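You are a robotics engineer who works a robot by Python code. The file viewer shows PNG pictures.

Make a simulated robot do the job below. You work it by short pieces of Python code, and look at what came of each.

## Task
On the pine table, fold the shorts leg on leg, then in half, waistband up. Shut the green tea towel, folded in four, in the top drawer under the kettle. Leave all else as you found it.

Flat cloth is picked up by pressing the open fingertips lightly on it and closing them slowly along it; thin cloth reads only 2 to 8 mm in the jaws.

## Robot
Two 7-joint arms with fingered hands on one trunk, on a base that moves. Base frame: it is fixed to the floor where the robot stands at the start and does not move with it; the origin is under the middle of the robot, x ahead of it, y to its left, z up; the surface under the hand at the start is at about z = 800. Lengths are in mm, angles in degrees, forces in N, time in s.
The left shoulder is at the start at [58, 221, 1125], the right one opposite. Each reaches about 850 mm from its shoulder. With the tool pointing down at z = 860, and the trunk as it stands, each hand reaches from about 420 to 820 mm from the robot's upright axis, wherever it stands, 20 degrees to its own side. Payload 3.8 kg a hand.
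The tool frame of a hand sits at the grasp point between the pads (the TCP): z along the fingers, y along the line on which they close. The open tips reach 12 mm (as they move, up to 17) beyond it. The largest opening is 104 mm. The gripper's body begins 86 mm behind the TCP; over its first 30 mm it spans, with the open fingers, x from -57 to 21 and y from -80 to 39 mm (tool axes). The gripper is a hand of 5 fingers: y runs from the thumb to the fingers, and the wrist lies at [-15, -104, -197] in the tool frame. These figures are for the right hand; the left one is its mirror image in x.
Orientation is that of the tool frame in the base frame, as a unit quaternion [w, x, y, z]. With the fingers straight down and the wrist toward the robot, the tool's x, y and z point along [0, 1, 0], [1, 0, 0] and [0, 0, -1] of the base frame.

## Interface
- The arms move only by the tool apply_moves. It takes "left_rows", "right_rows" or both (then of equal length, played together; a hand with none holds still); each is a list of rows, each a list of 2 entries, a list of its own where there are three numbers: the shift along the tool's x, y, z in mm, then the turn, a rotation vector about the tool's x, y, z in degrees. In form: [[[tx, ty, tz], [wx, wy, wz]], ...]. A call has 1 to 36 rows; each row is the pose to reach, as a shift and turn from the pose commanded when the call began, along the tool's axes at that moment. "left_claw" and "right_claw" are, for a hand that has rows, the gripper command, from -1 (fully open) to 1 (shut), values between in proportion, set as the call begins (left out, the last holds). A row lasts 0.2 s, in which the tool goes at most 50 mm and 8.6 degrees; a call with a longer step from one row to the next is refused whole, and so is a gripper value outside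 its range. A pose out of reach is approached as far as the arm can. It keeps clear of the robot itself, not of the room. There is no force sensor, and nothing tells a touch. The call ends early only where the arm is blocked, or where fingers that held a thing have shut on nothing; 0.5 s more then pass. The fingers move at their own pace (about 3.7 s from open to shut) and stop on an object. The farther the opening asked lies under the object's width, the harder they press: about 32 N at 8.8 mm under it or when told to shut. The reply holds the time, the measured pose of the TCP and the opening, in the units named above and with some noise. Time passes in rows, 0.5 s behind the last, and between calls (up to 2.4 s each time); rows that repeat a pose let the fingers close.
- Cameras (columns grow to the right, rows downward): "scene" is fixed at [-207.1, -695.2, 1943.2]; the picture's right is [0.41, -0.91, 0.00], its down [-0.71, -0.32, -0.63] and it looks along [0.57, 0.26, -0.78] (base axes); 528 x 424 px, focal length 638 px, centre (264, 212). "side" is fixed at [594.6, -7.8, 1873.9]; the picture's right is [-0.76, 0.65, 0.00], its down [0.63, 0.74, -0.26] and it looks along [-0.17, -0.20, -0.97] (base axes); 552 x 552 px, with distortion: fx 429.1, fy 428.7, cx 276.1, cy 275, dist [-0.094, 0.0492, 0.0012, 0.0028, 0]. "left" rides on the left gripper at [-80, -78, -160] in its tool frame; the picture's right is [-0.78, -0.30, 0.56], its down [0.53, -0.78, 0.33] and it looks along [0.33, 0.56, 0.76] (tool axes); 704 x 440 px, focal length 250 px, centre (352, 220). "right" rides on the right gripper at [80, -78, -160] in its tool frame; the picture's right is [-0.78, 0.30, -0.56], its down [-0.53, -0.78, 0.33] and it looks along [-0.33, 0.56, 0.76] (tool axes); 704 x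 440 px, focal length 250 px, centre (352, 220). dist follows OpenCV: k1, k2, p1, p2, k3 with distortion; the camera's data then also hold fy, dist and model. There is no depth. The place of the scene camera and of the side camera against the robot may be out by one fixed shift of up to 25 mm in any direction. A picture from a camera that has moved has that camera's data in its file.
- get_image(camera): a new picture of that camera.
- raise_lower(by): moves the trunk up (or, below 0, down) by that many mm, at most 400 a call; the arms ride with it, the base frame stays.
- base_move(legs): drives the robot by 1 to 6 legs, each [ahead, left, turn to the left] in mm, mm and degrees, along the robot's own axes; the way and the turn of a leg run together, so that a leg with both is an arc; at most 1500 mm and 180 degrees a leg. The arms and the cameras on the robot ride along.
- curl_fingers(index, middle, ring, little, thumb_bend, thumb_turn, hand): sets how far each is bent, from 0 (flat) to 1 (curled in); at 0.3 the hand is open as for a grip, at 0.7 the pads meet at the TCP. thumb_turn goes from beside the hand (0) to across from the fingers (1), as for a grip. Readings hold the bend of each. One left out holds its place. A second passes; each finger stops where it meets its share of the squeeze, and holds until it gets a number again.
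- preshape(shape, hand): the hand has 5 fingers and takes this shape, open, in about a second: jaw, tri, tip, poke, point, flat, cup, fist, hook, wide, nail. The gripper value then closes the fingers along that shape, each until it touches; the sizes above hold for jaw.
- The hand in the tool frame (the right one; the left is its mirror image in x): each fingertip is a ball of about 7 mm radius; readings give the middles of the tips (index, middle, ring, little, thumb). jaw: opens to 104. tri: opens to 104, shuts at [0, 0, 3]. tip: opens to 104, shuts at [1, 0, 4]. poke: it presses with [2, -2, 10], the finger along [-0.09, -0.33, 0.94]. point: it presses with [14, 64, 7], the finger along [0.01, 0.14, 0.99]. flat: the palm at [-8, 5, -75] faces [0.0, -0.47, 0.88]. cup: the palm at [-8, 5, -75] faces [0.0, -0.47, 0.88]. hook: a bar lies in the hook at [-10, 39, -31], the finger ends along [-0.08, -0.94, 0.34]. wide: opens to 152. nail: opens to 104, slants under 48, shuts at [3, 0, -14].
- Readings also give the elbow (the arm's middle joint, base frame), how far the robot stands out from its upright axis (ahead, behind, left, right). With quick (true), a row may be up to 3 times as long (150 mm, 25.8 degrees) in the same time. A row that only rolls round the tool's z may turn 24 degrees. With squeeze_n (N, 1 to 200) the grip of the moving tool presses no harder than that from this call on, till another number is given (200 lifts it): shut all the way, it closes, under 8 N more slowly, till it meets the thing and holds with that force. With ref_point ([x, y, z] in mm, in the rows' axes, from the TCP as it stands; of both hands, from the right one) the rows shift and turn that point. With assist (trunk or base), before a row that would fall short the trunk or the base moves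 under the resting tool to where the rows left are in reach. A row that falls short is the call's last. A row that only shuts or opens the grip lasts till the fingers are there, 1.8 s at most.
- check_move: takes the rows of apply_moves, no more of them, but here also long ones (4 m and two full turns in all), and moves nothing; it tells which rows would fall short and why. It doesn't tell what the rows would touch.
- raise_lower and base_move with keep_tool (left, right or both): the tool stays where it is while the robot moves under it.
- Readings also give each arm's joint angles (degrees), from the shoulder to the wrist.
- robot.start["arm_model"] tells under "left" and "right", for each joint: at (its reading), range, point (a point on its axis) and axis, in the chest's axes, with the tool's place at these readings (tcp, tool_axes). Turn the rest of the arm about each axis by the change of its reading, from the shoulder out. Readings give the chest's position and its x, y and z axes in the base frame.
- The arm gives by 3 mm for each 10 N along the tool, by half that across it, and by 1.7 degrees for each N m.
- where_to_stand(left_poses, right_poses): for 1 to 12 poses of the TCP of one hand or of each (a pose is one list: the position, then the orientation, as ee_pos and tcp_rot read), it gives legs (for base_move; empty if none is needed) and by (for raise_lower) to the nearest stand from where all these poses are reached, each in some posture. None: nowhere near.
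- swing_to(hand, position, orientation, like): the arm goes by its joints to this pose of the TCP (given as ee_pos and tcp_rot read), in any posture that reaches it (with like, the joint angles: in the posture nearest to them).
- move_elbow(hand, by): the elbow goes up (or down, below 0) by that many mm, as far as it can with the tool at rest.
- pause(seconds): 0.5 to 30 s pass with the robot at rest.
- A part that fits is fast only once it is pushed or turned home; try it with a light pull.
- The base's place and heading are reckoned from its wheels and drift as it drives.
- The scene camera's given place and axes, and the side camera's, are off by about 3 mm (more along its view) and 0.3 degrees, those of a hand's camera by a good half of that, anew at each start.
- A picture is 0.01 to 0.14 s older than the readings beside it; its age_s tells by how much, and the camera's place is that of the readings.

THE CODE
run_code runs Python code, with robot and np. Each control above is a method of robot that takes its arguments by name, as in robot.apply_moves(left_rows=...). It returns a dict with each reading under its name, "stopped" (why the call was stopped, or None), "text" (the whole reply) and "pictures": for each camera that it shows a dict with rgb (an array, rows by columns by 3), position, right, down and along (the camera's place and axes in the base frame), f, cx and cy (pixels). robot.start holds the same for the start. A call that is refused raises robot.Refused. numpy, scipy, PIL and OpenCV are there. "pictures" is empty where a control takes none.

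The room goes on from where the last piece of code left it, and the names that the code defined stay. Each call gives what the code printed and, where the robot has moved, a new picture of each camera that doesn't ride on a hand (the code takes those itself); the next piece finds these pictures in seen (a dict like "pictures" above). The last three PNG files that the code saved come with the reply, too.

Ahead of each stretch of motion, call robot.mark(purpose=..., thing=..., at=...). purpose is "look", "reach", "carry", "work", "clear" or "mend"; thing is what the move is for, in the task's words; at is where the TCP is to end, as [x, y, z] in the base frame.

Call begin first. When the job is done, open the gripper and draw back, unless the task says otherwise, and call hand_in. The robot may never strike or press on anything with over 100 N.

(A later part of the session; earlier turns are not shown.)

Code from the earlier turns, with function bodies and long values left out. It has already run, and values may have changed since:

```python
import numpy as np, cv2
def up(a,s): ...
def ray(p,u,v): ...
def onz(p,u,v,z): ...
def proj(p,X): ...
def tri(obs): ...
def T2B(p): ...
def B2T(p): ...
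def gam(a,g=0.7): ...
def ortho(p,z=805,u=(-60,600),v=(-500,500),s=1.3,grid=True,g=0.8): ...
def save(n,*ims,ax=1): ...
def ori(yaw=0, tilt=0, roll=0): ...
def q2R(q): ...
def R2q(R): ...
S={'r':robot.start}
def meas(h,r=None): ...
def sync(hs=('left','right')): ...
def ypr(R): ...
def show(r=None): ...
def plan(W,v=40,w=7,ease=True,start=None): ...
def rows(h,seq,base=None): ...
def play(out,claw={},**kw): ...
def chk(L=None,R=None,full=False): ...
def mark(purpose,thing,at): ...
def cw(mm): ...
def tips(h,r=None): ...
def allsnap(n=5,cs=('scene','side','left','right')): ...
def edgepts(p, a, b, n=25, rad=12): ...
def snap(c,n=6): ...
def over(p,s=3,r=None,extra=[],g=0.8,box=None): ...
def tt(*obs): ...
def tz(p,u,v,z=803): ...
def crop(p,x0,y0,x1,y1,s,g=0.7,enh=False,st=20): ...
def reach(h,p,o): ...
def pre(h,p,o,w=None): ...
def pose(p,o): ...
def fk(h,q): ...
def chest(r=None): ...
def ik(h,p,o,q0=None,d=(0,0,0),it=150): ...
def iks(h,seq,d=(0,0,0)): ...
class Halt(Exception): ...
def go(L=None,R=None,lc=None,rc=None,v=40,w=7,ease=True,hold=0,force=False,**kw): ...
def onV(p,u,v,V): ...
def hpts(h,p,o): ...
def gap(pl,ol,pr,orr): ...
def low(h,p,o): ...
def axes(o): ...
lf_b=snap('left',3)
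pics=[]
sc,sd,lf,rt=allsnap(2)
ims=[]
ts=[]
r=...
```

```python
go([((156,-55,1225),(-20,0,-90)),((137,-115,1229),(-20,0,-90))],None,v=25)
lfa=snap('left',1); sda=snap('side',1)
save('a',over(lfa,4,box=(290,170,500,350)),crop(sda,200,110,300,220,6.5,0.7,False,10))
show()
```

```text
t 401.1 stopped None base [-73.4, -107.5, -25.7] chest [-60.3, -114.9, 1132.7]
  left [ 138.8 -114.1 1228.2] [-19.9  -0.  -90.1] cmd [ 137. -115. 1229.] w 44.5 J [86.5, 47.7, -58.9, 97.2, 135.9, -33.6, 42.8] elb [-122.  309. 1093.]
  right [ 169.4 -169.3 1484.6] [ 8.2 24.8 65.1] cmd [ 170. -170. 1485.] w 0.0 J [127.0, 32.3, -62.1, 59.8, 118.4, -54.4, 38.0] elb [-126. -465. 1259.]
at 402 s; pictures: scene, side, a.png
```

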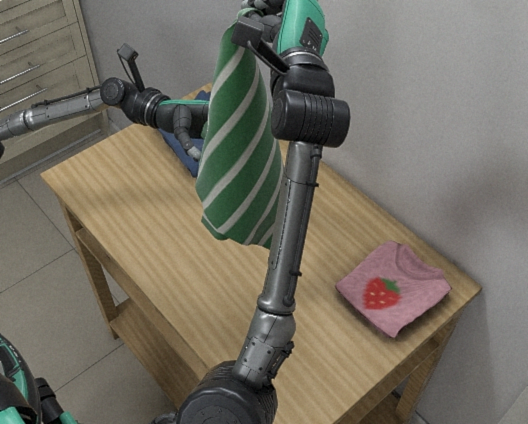

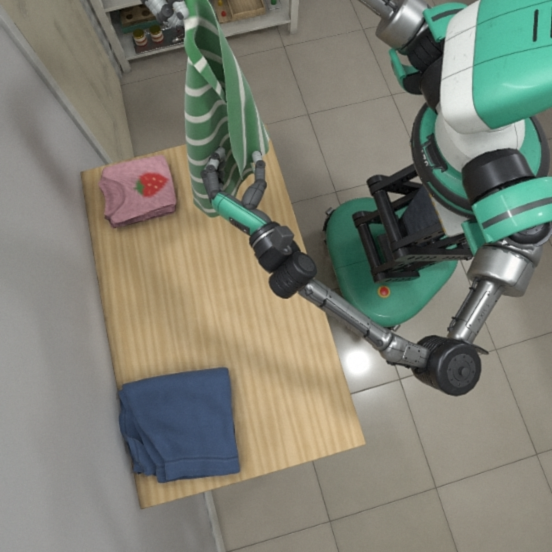

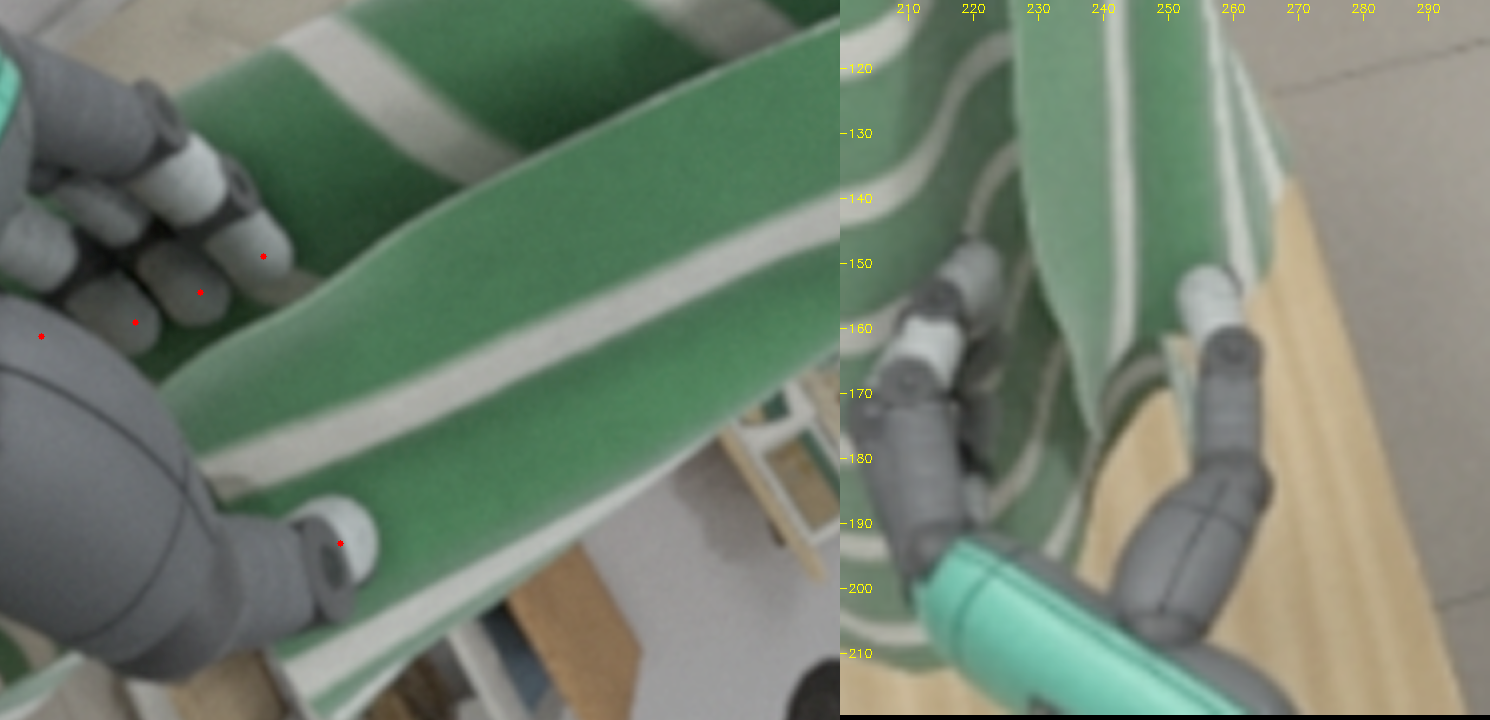

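```python
go([((138,-112,1229),(-20,0,-90))],None,lc=1,v=2,ease=False,hold=1)
lfa=snap('left',2); sda=snap('side',2)
print(S['r']['left_fingertips'])
mark('work','spread the green tea towel',(170,70,1400))
go([((150,-20,1290),(-15,8,-82)),((165,65,1400),(-10,25,-62))],[((168,-178,1450),(8,25,65)),((165,-190,1400),(10,25,62))],v=28)
r=robot.pause(seconds=1.0); S['r']=r
sc,sd,lf,rt=allsnap(3)
show()
save('a',over(lfa,4,box=(290,170,500,350)),crop(sda,200,110,300,220,6.5,0.7,False,10))
save('b',lf['rgb'],rt['rgb'],ax=0)
save('c',crop(sc,100,0,330,280,3.6,0.7,False,20))
```

```text
[[-6.6, 2.4, 4.5], [10.4, 3.4, 4.1], [28.2, 5.4, 0.3], [43.3, 5.1, -11.8], [-0.4, -10.3, 4.0]]
t 410.4 stopped None base [-73.4, -107.5, -25.7] chest [-60.0, -115.1, 1131.5]
  left [ 165.    66.  1399.5] [-10.   24.7 -62.2] cmd [ 165.   65. 1400.] w 0.0 J [111.9, 51.8, -51.7, 74.0, 121.0, -60.1, 29.7] elb [-145.  326. 1186.]
  right [ 164.8 -188.9 1399.6] [10.3 24.7 62. ] cmd [ 165. -190. 1400.] w 0.0 J [117.3, 44.3, -62.1, 77.8, 119.2, -49.3, 36.5] elb [-140. -516. 1208.]
at 413 s; pictures: scene, side, a.png, b.png, c.png
```

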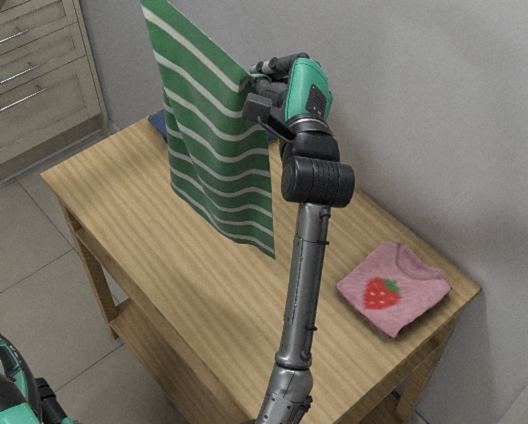

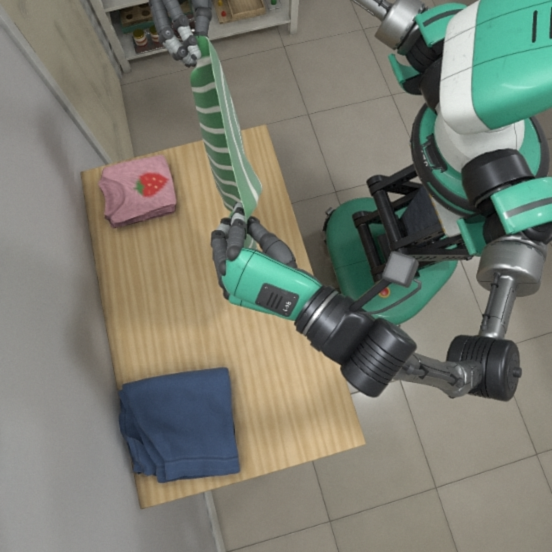

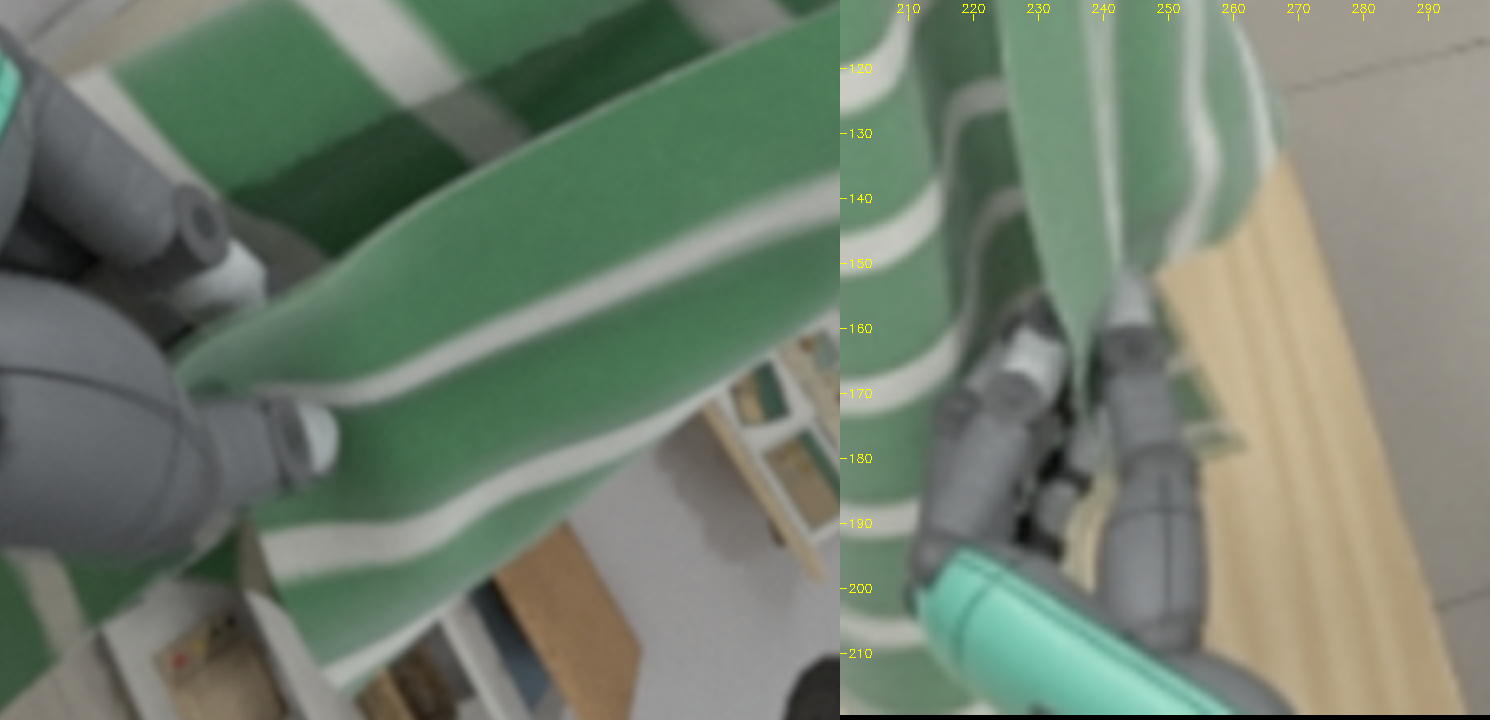

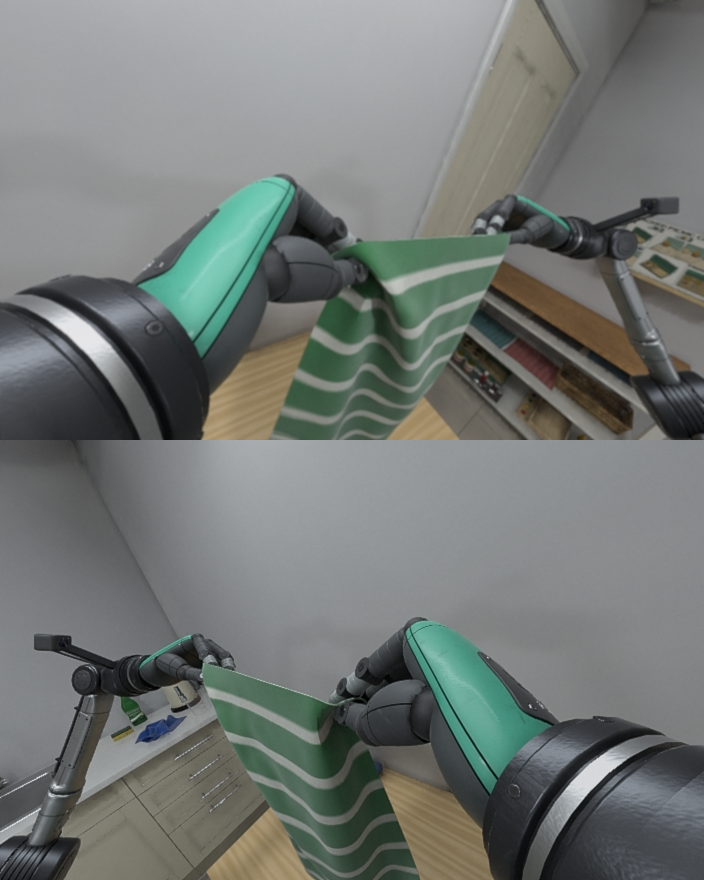

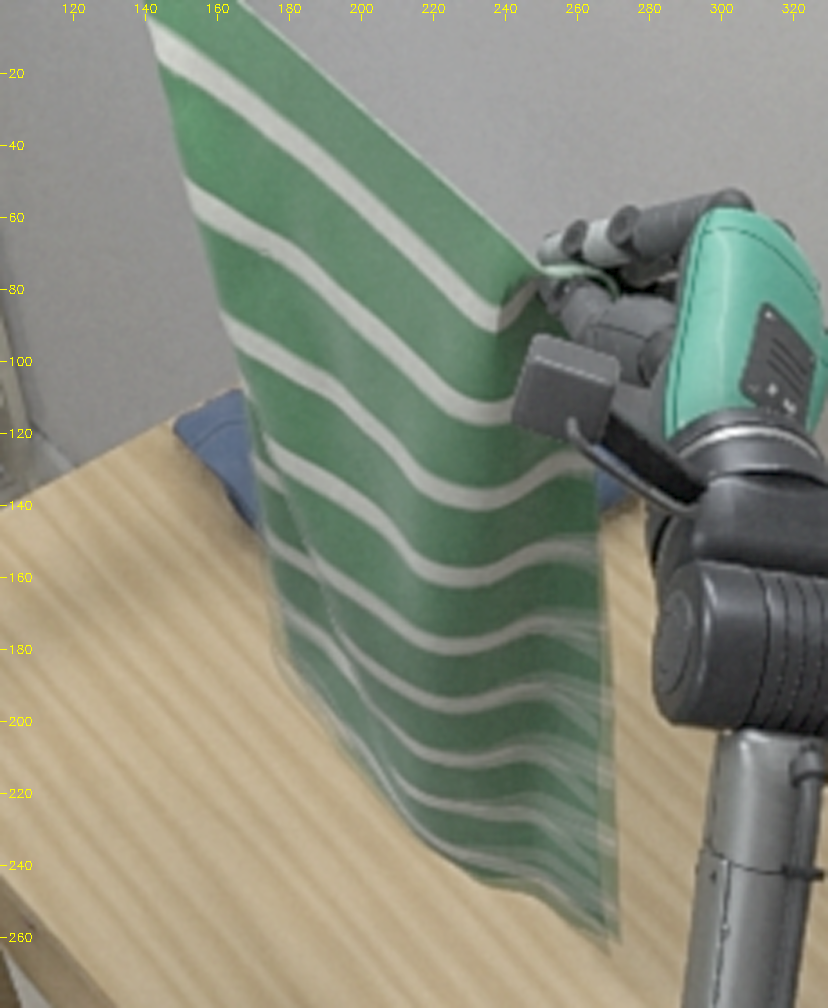

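```python
sc=snap('scene',1); rt=snap('right',1); lf=snap('left',1); sd=snap('side',1)
save('a',crop(sc,130,100,310,280,5,0.7,False,20))
def onU(p,u,v,U):
    C=B2T(np.array(p['position'])); a=tz(p,u,v,800); d=a-C; return C+d*(U-C[0])/d[0]
print([onV(sc,272,260,V).round(0) for V in (-195,-205,-215)])
print(B2T(np.array([-73.4,-107.5,0])))
d=(-65,45,0)
for p,o in [((-20,128,1200),(-12,35,-30)),((320,128,1045),(-10,30,-15)),((240,128,1020),(-10,25,-10)),((15,130,828),(-15,42,0))]:
    print(p,ik('left',(p[0],p[1]-50,p[2]),o,d=d)[:3])
```

```text
[array([ 191., -195.,  971.]), array([ 182., -205.,  990.]), array([ 173., -215., 1010.])]
[-397.73245686 -104.23604349    0.        ]
(-20, 128, 1200) (array([ 92.,  89., -49., 137.,  87., -39.,  52.]), 0.0, 0.0)
(320, 128, 1045) (array([ 86.,  33., -60.,  65.,  64., -37.,  21.]), 0.0, 0.0)
(240, 128, 1020) (array([ 84.,  46., -64.,  90.,  51., -47.,  41.]), 0.0, 0.0)
(15, 130, 828) (array([ 27.,  68., -61., 131., -42., -47.,  98.]), 0.0, 0.0)
at 416 s; pictures: a.png
```

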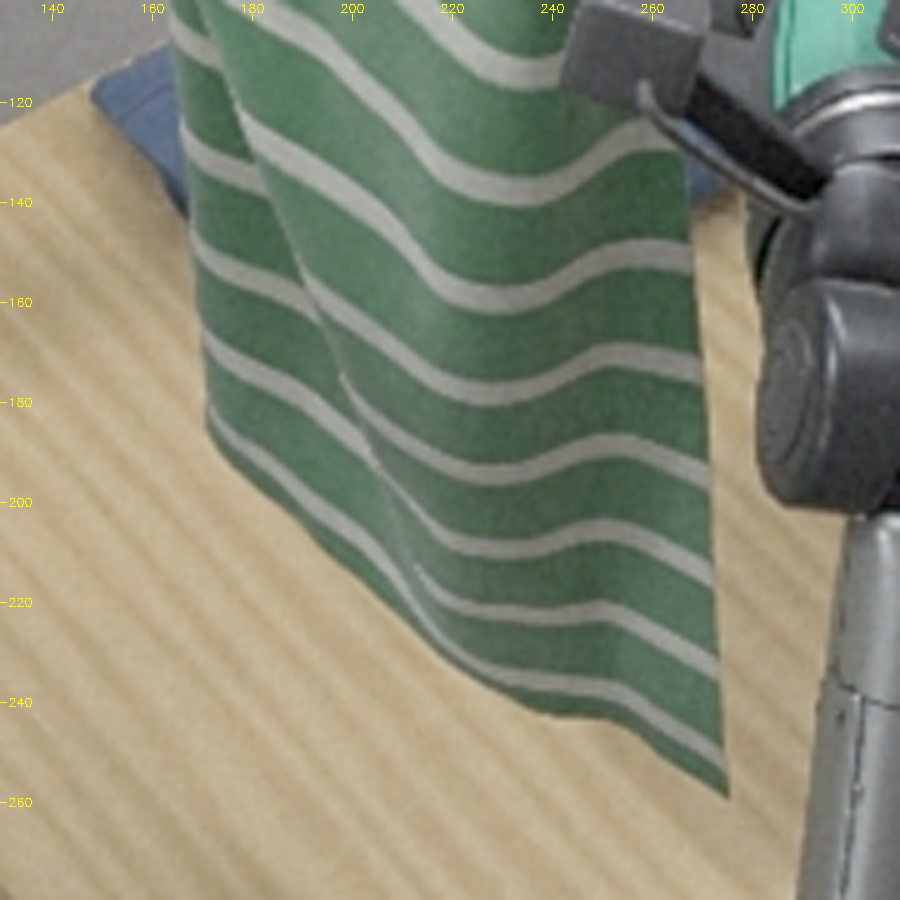

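```python
mark('work','fold the green tea towel in half',(15,-40,828))
r=robot.base_move(legs=[[-90,55,0]]); S['r']=r; sync(); show()
go([((-15,88,1330),(-12,30,-50)),((-25,88,1195),(-14,32,-35))],[((-15,-168,1330),(12,30,50)),((-25,-168,1195),(14,32,35))],v=30)
sc,sd,lf,rt=allsnap(2)
show()
save('b',lf['rgb'],rt['rgb'],ax=0)
save('c',crop(sc,0,80,330,424,3,0.7,False,20))
```

```text
t 417.7 stopped None base [-135.4, -17.7, -26.1] chest [-116.4, -29.7, 1131.4]
  left [  78.9  119.3 1398.9] [-10.2  25.1 -61.9] cmd [  78.9  119.3 1398.9] w 0.0 J [111.8, 51.9, -51.6, 74.0, 121.0, -60.1, 29.3] elb [-232.  380. 1185.]
  right [  77.7 -136.  1398.9] [10.3 24.7 62. ] cmd [  77.7 -136.  1398.9] w 0.0 J [117.3, 44.3, -62.2, 77.8, 119.2, -49.3, 36.5] elb [-227. -462. 1208.]
t 420.4 stopped None base [-135.3, -17.8, -26.1] chest [-116.9, -28.9, 1132.0]
  left [ -26.1   88.5 1194.6] [-13.7  32.1 -35.2] cmd [ -25.   88. 1195.] w 0.0 J [93.3, 87.4, -54.9, 131.1, 98.8, -35.7, 40.6] elb [-381.  459. 1139.]
  right [ -26.2 -167.1 1195.4] [13.8 32.1 35.2] cmd [ -25. -168. 1195.] w 0.0 J [105.7, 79.8, -67.8, 130.4, 91.2, -35.7, 48.4] elb [-364. -557. 1145.]
at 422 s; pictures: scene, side, b.png, c.png
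```

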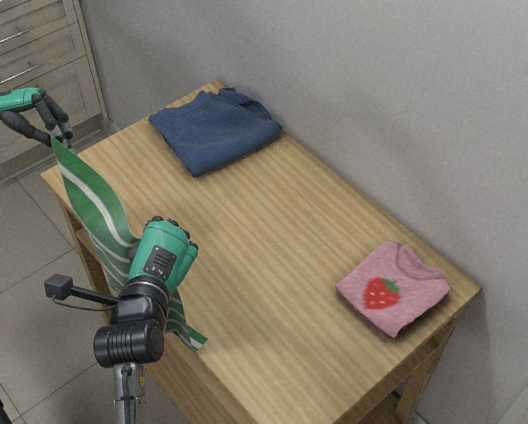

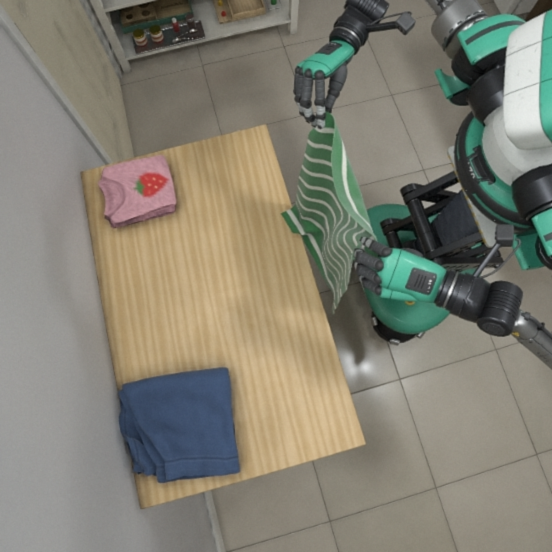

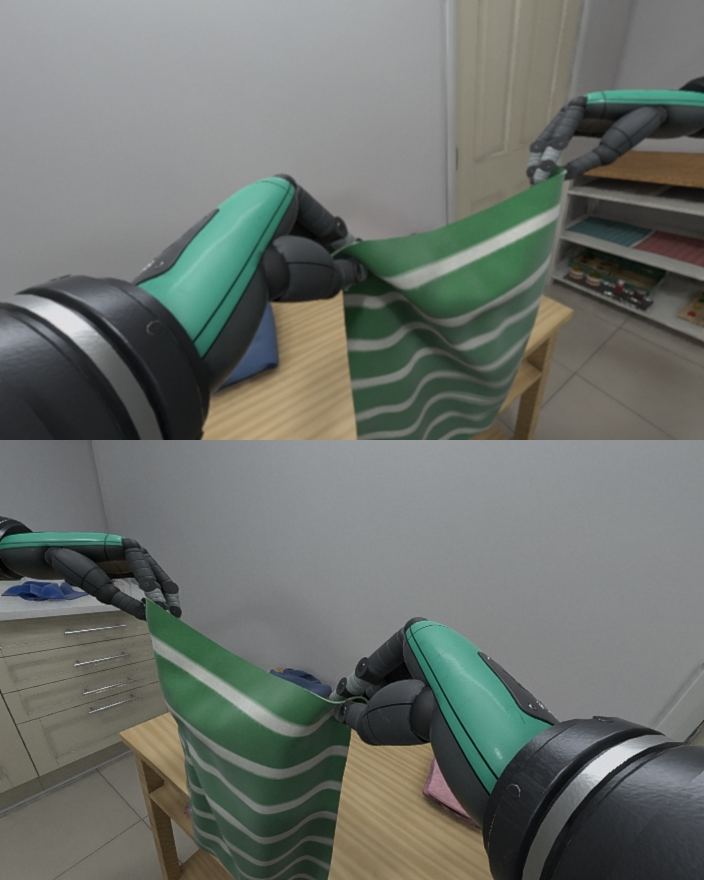

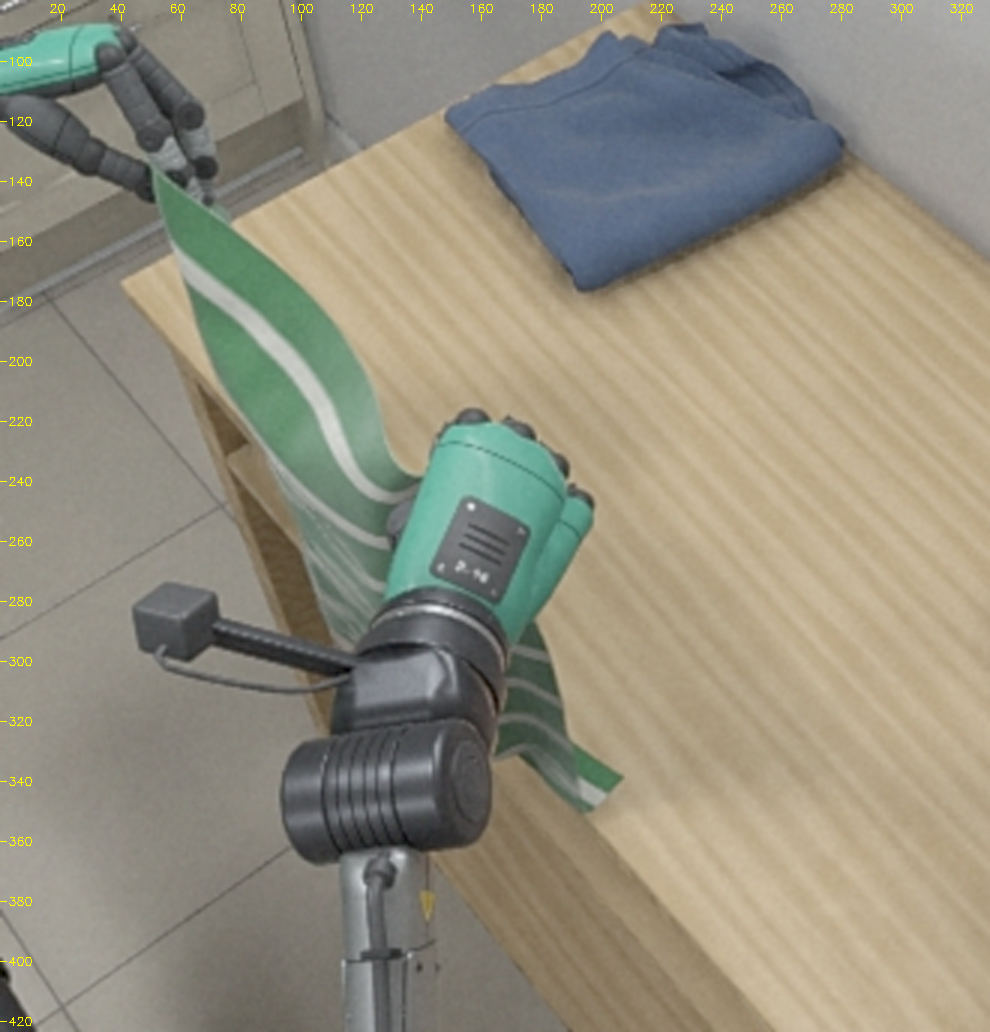

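```python
go([((-45,91,1110),(-16,32,-25))],[((-45,-171,1110),(16,32,25))],v=25)
sc,sd,lf,rt=allsnap(2)
show()
save('b',lf['rgb'],rt['rgb'],ax=0)
save('c',crop(sd,250,100,420,340,4,0.7,False,20))
```

```text
t 424.3 stopped None base [-135.4, -17.8, -26.1] chest [-116.8, -29.0, 1132.0]
  left [ -46.1   90.5 1110.5] [-16.2  31.8 -24.8] cmd [ -45.   91. 1110.] w 0.0 J [86.3, 95.8, -59.3, 143.2, 78.5, -29.9, 49.5] elb [-421.  462. 1142.]
  right [ -45.5 -170.8 1110.7] [15.9 32.1 25.1] cmd [ -45. -171. 1110.] w 0.0 J [98.5, 86.5, -71.6, 142.4, 69.1, -33.5, 58.0] elb [-396. -564. 1134.]
at 426 s; pictures: scene, side, b.png, c.png
```

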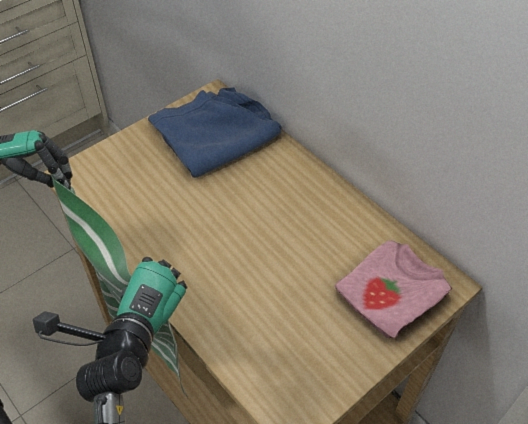

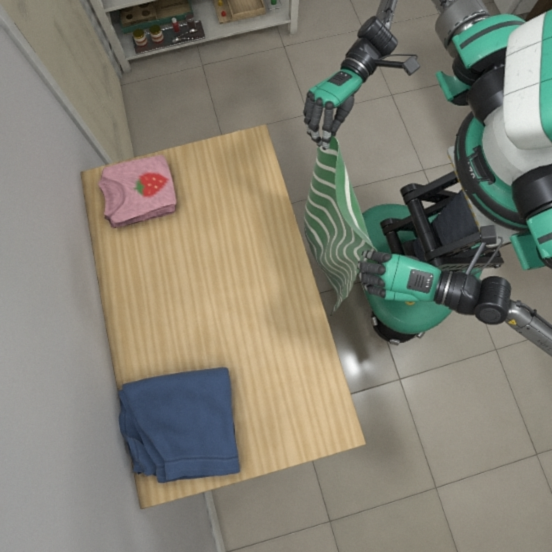

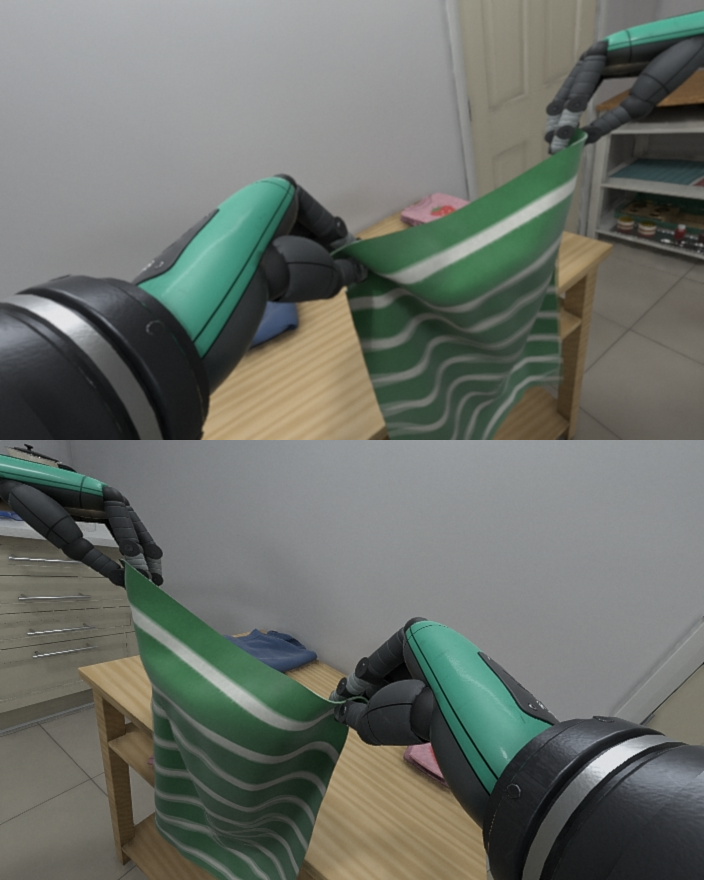

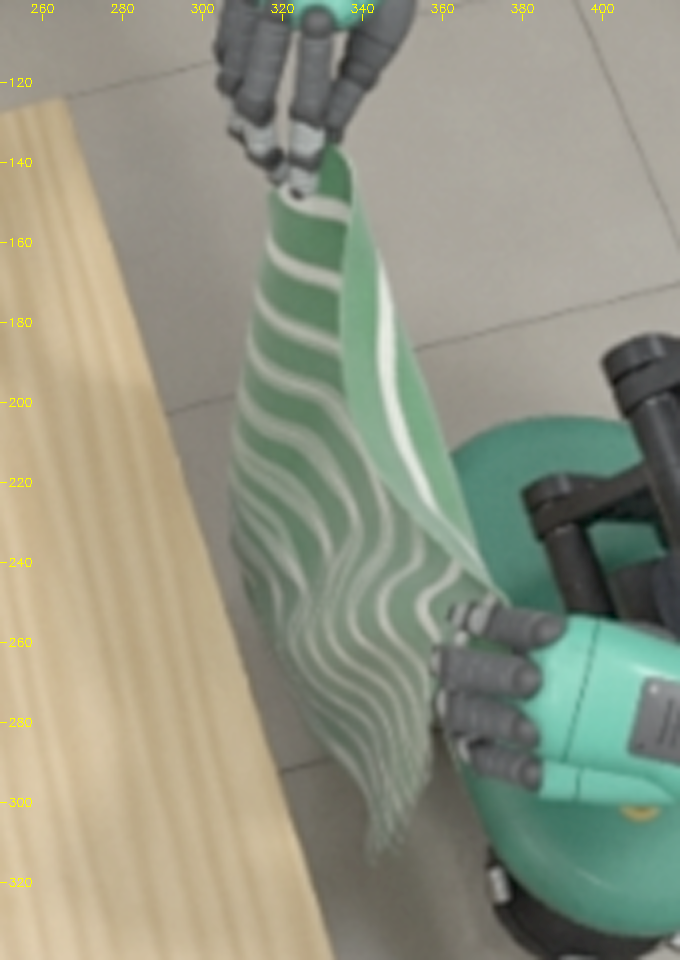

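```python
go([((90,94,1085),(-14,32,-20)),((285,95,1035),(-10,32,-12))],[((90,-174,1085),(14,32,20)),((285,-175,1035),(10,32,12))],v=25)
sc,sd,lf,rt=allsnap(3)
show()
save('a',ortho(sd,803,u=(-80,420),v=(-280,200),s=2,g=0.7))
save('b',lf['rgb'],rt['rgb'],ax=0)
save('c',crop(sc,60,120,330,400,3.4,0.7,False,20))
```

```text
t 432.2 stopped None base [-135.4, -17.8, -26.1] chest [-116.9, -29.1, 1130.9]
  left [ 283.2   94.5 1035.8] [-10.   32.  -12.2] cmd [ 285.   95. 1035.] w 0.0 J [91.7, 40.6, -74.6, 73.3, 58.4, -30.6, 35.2] elb [-184.  333. 1100.]
  right [ 284.6 -174.8 1036.4] [10.  32.2 12. ] cmd [ 285. -175. 1035.] w 0.0 J [98.9, 34.6, -86.0, 69.7, 58.9, -26.7, 42.2] elb [-181. -420. 1124.]
at 434 s; pictures: scene, side, a.png, b.png, c.png
```

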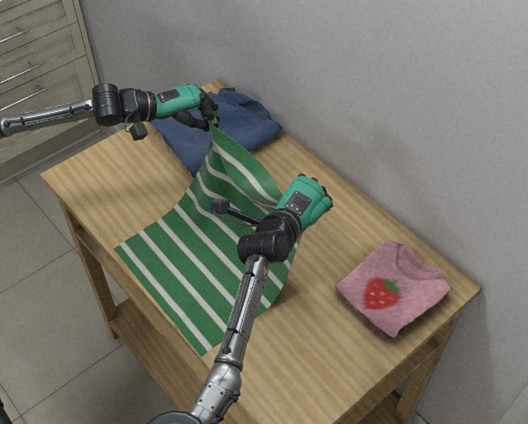

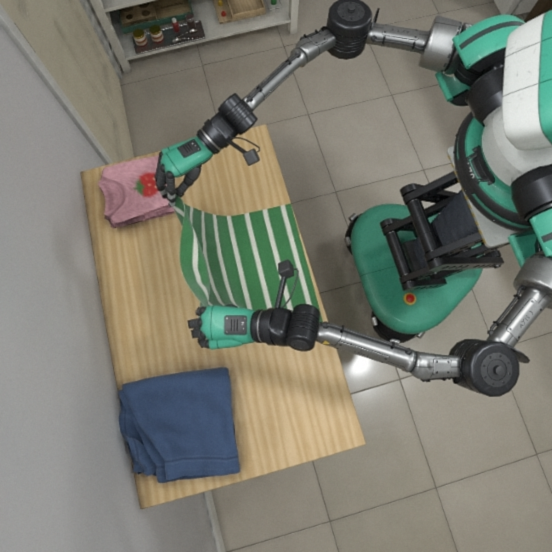

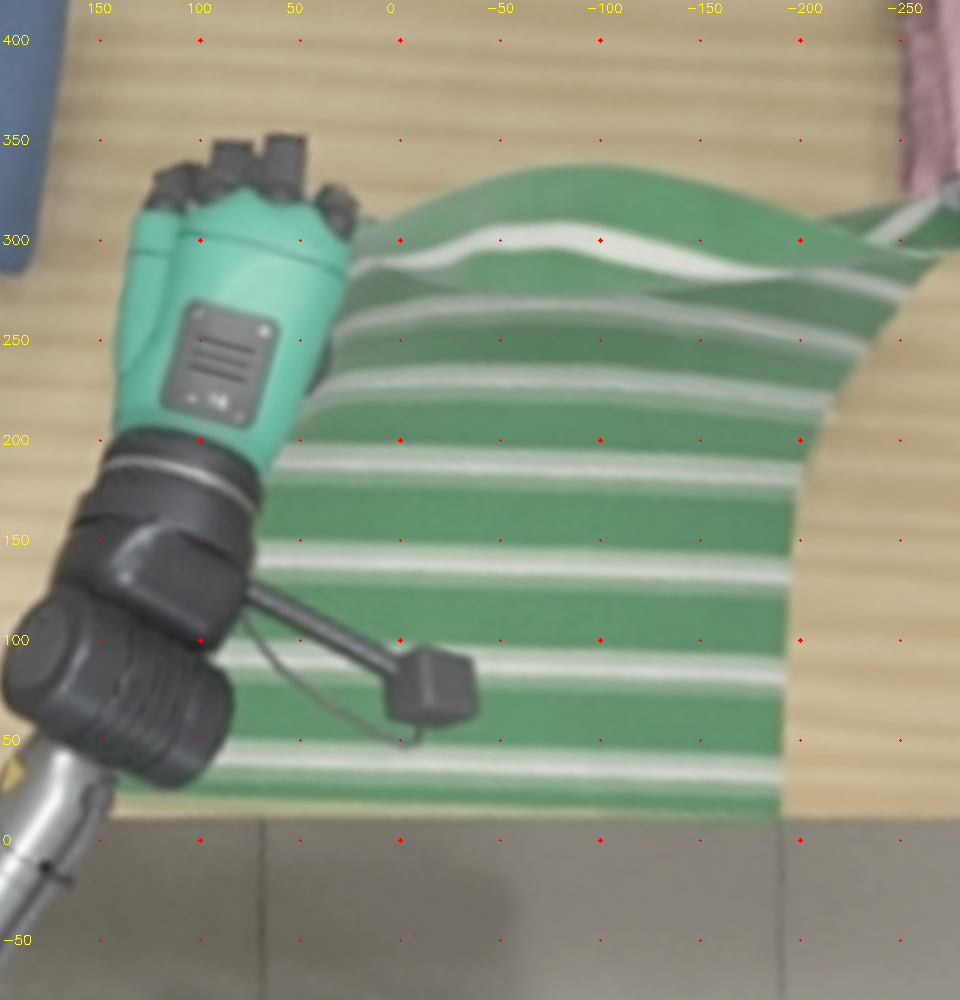

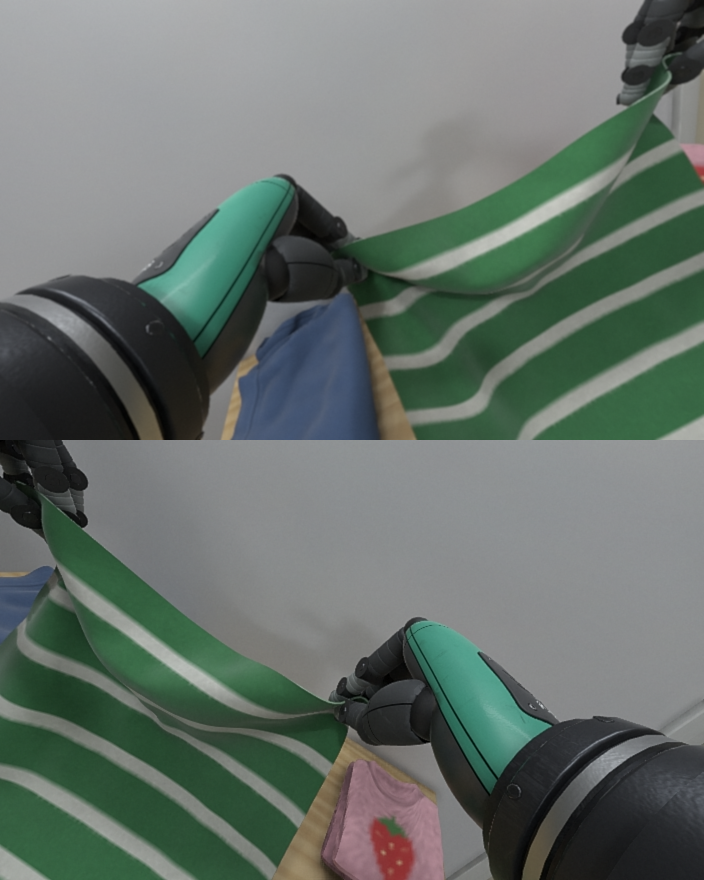

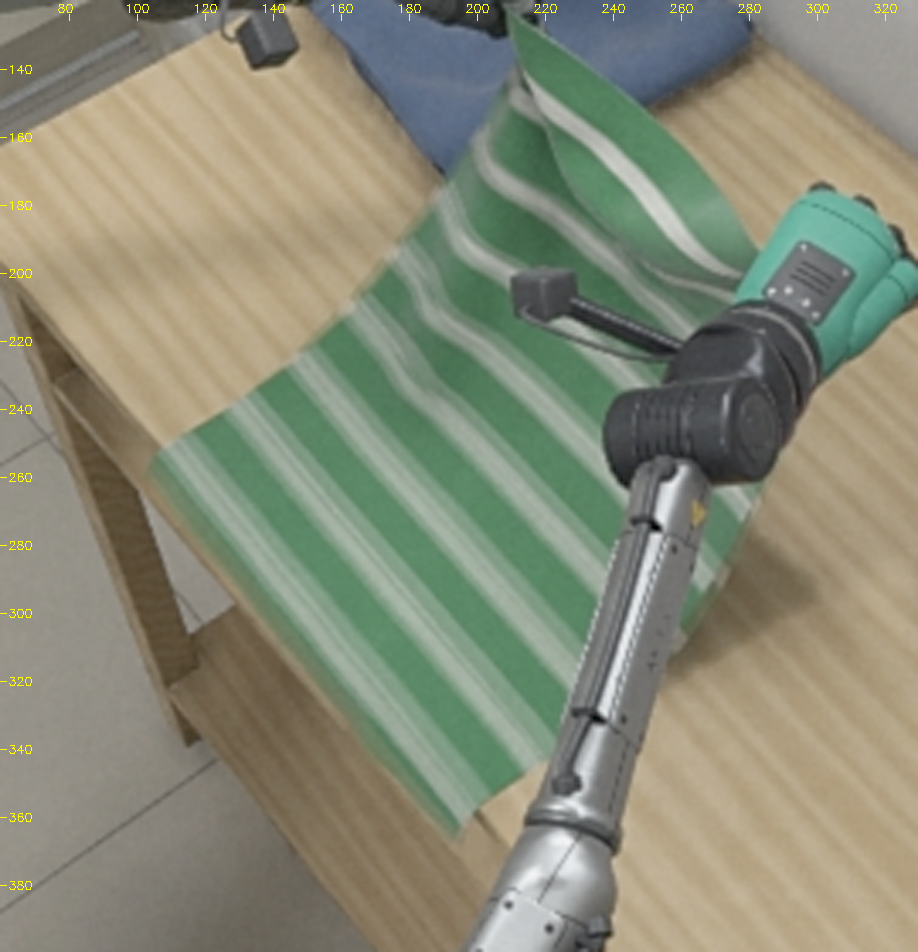

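```python
sc,sd,lf,rt=allsnap(3)
save('a',ortho(sd,801,u=(-40,420),v=(-280,200),s=2.2,g=0.7))
save('c',crop(sc,60,120,330,400,3.4,0.7,False,20))
```

```text
at 434 s; pictures: a.png, c.png
```

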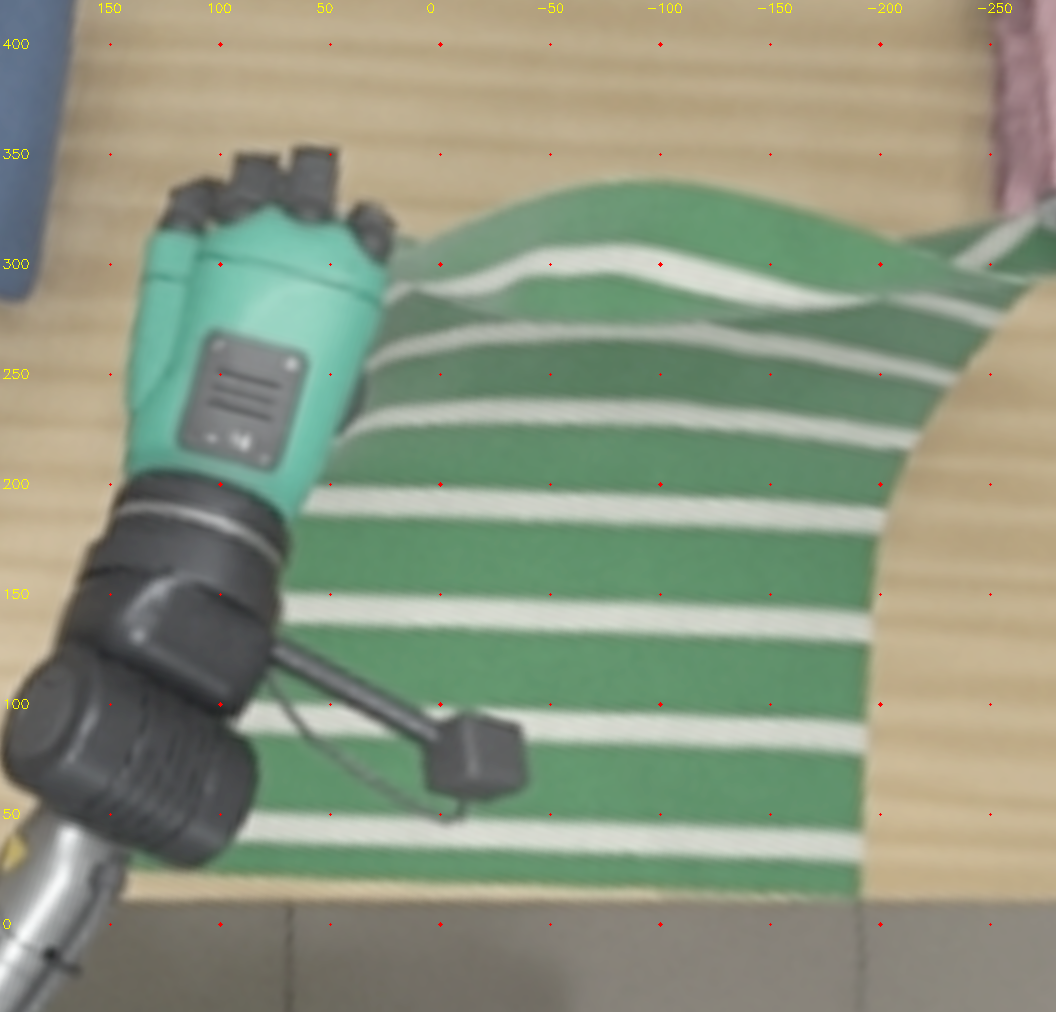

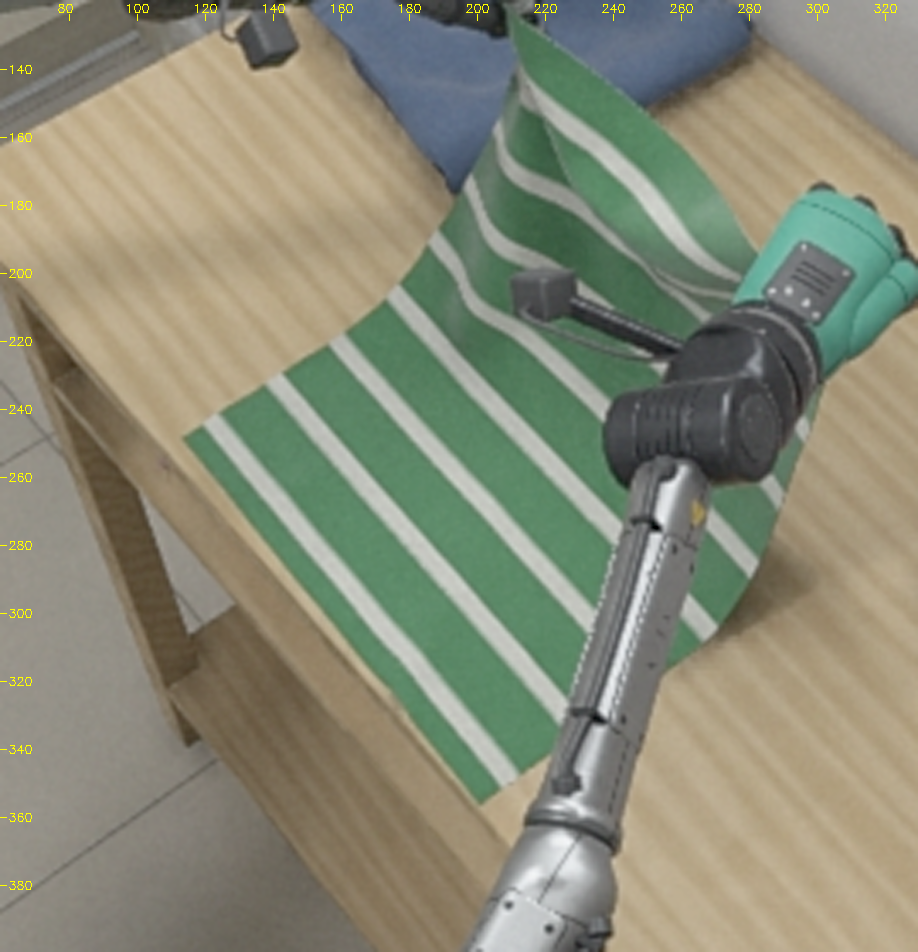

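```python
print(tz(sc,114,248,801),tz(sc,201,356,801))
go([((282,100,990),(-10,30,-8)),((235,104,992),(-10,32,-5)),((165,109,975),(-12,35,-3)),((95,112,915),(-14,40,0))],
   [((278,-174,990),(10,30,8)),((228,-174,992),(10,32,5)),((156,-171,975),(12,35,3)),((85,-168,915),(14,40,0))],v=22)
r=robot.pause(seconds=0.5); S['r']=r
sc,sd,lf,rt=allsnap(3)
show()
save('a',ortho(sd,801,u=(-80,340),v=(-280,200),s=2.2,g=0.7))
save('b',lf['rgb'],rt['rgb'],ax=0)
save('c',crop(sc,60,160,330,400,3.4,0.7,False,20))
```

```text
[ 27.9 144.2 801. ] [  15.2 -187.5  801. ]
t 437.6 stopped None base [-135.4, -17.8, -26.1] chest [-116.9, -29.2, 1131.3]
  left [ 93.4 111.5 915.5] [-13.9  39.8   0.2] cmd [ 95. 112. 915.] w 0.0 J [59.4, 68.0, -69.4, 123.8, -8.4, -41.7, 84.2] elb [-310.  427. 1046.]
  right [  84.5 -167.3  916.4] [13.8 40.   0.2] cmd [  85. -168.  915.] w 0.0 J [71.8, 58.7, -82.9, 123.2, -9.3, -49.3, 87.1] elb [-282. -511. 1046.]
at 438 s; pictures: scene, side, a.png, b.png, c.png
```

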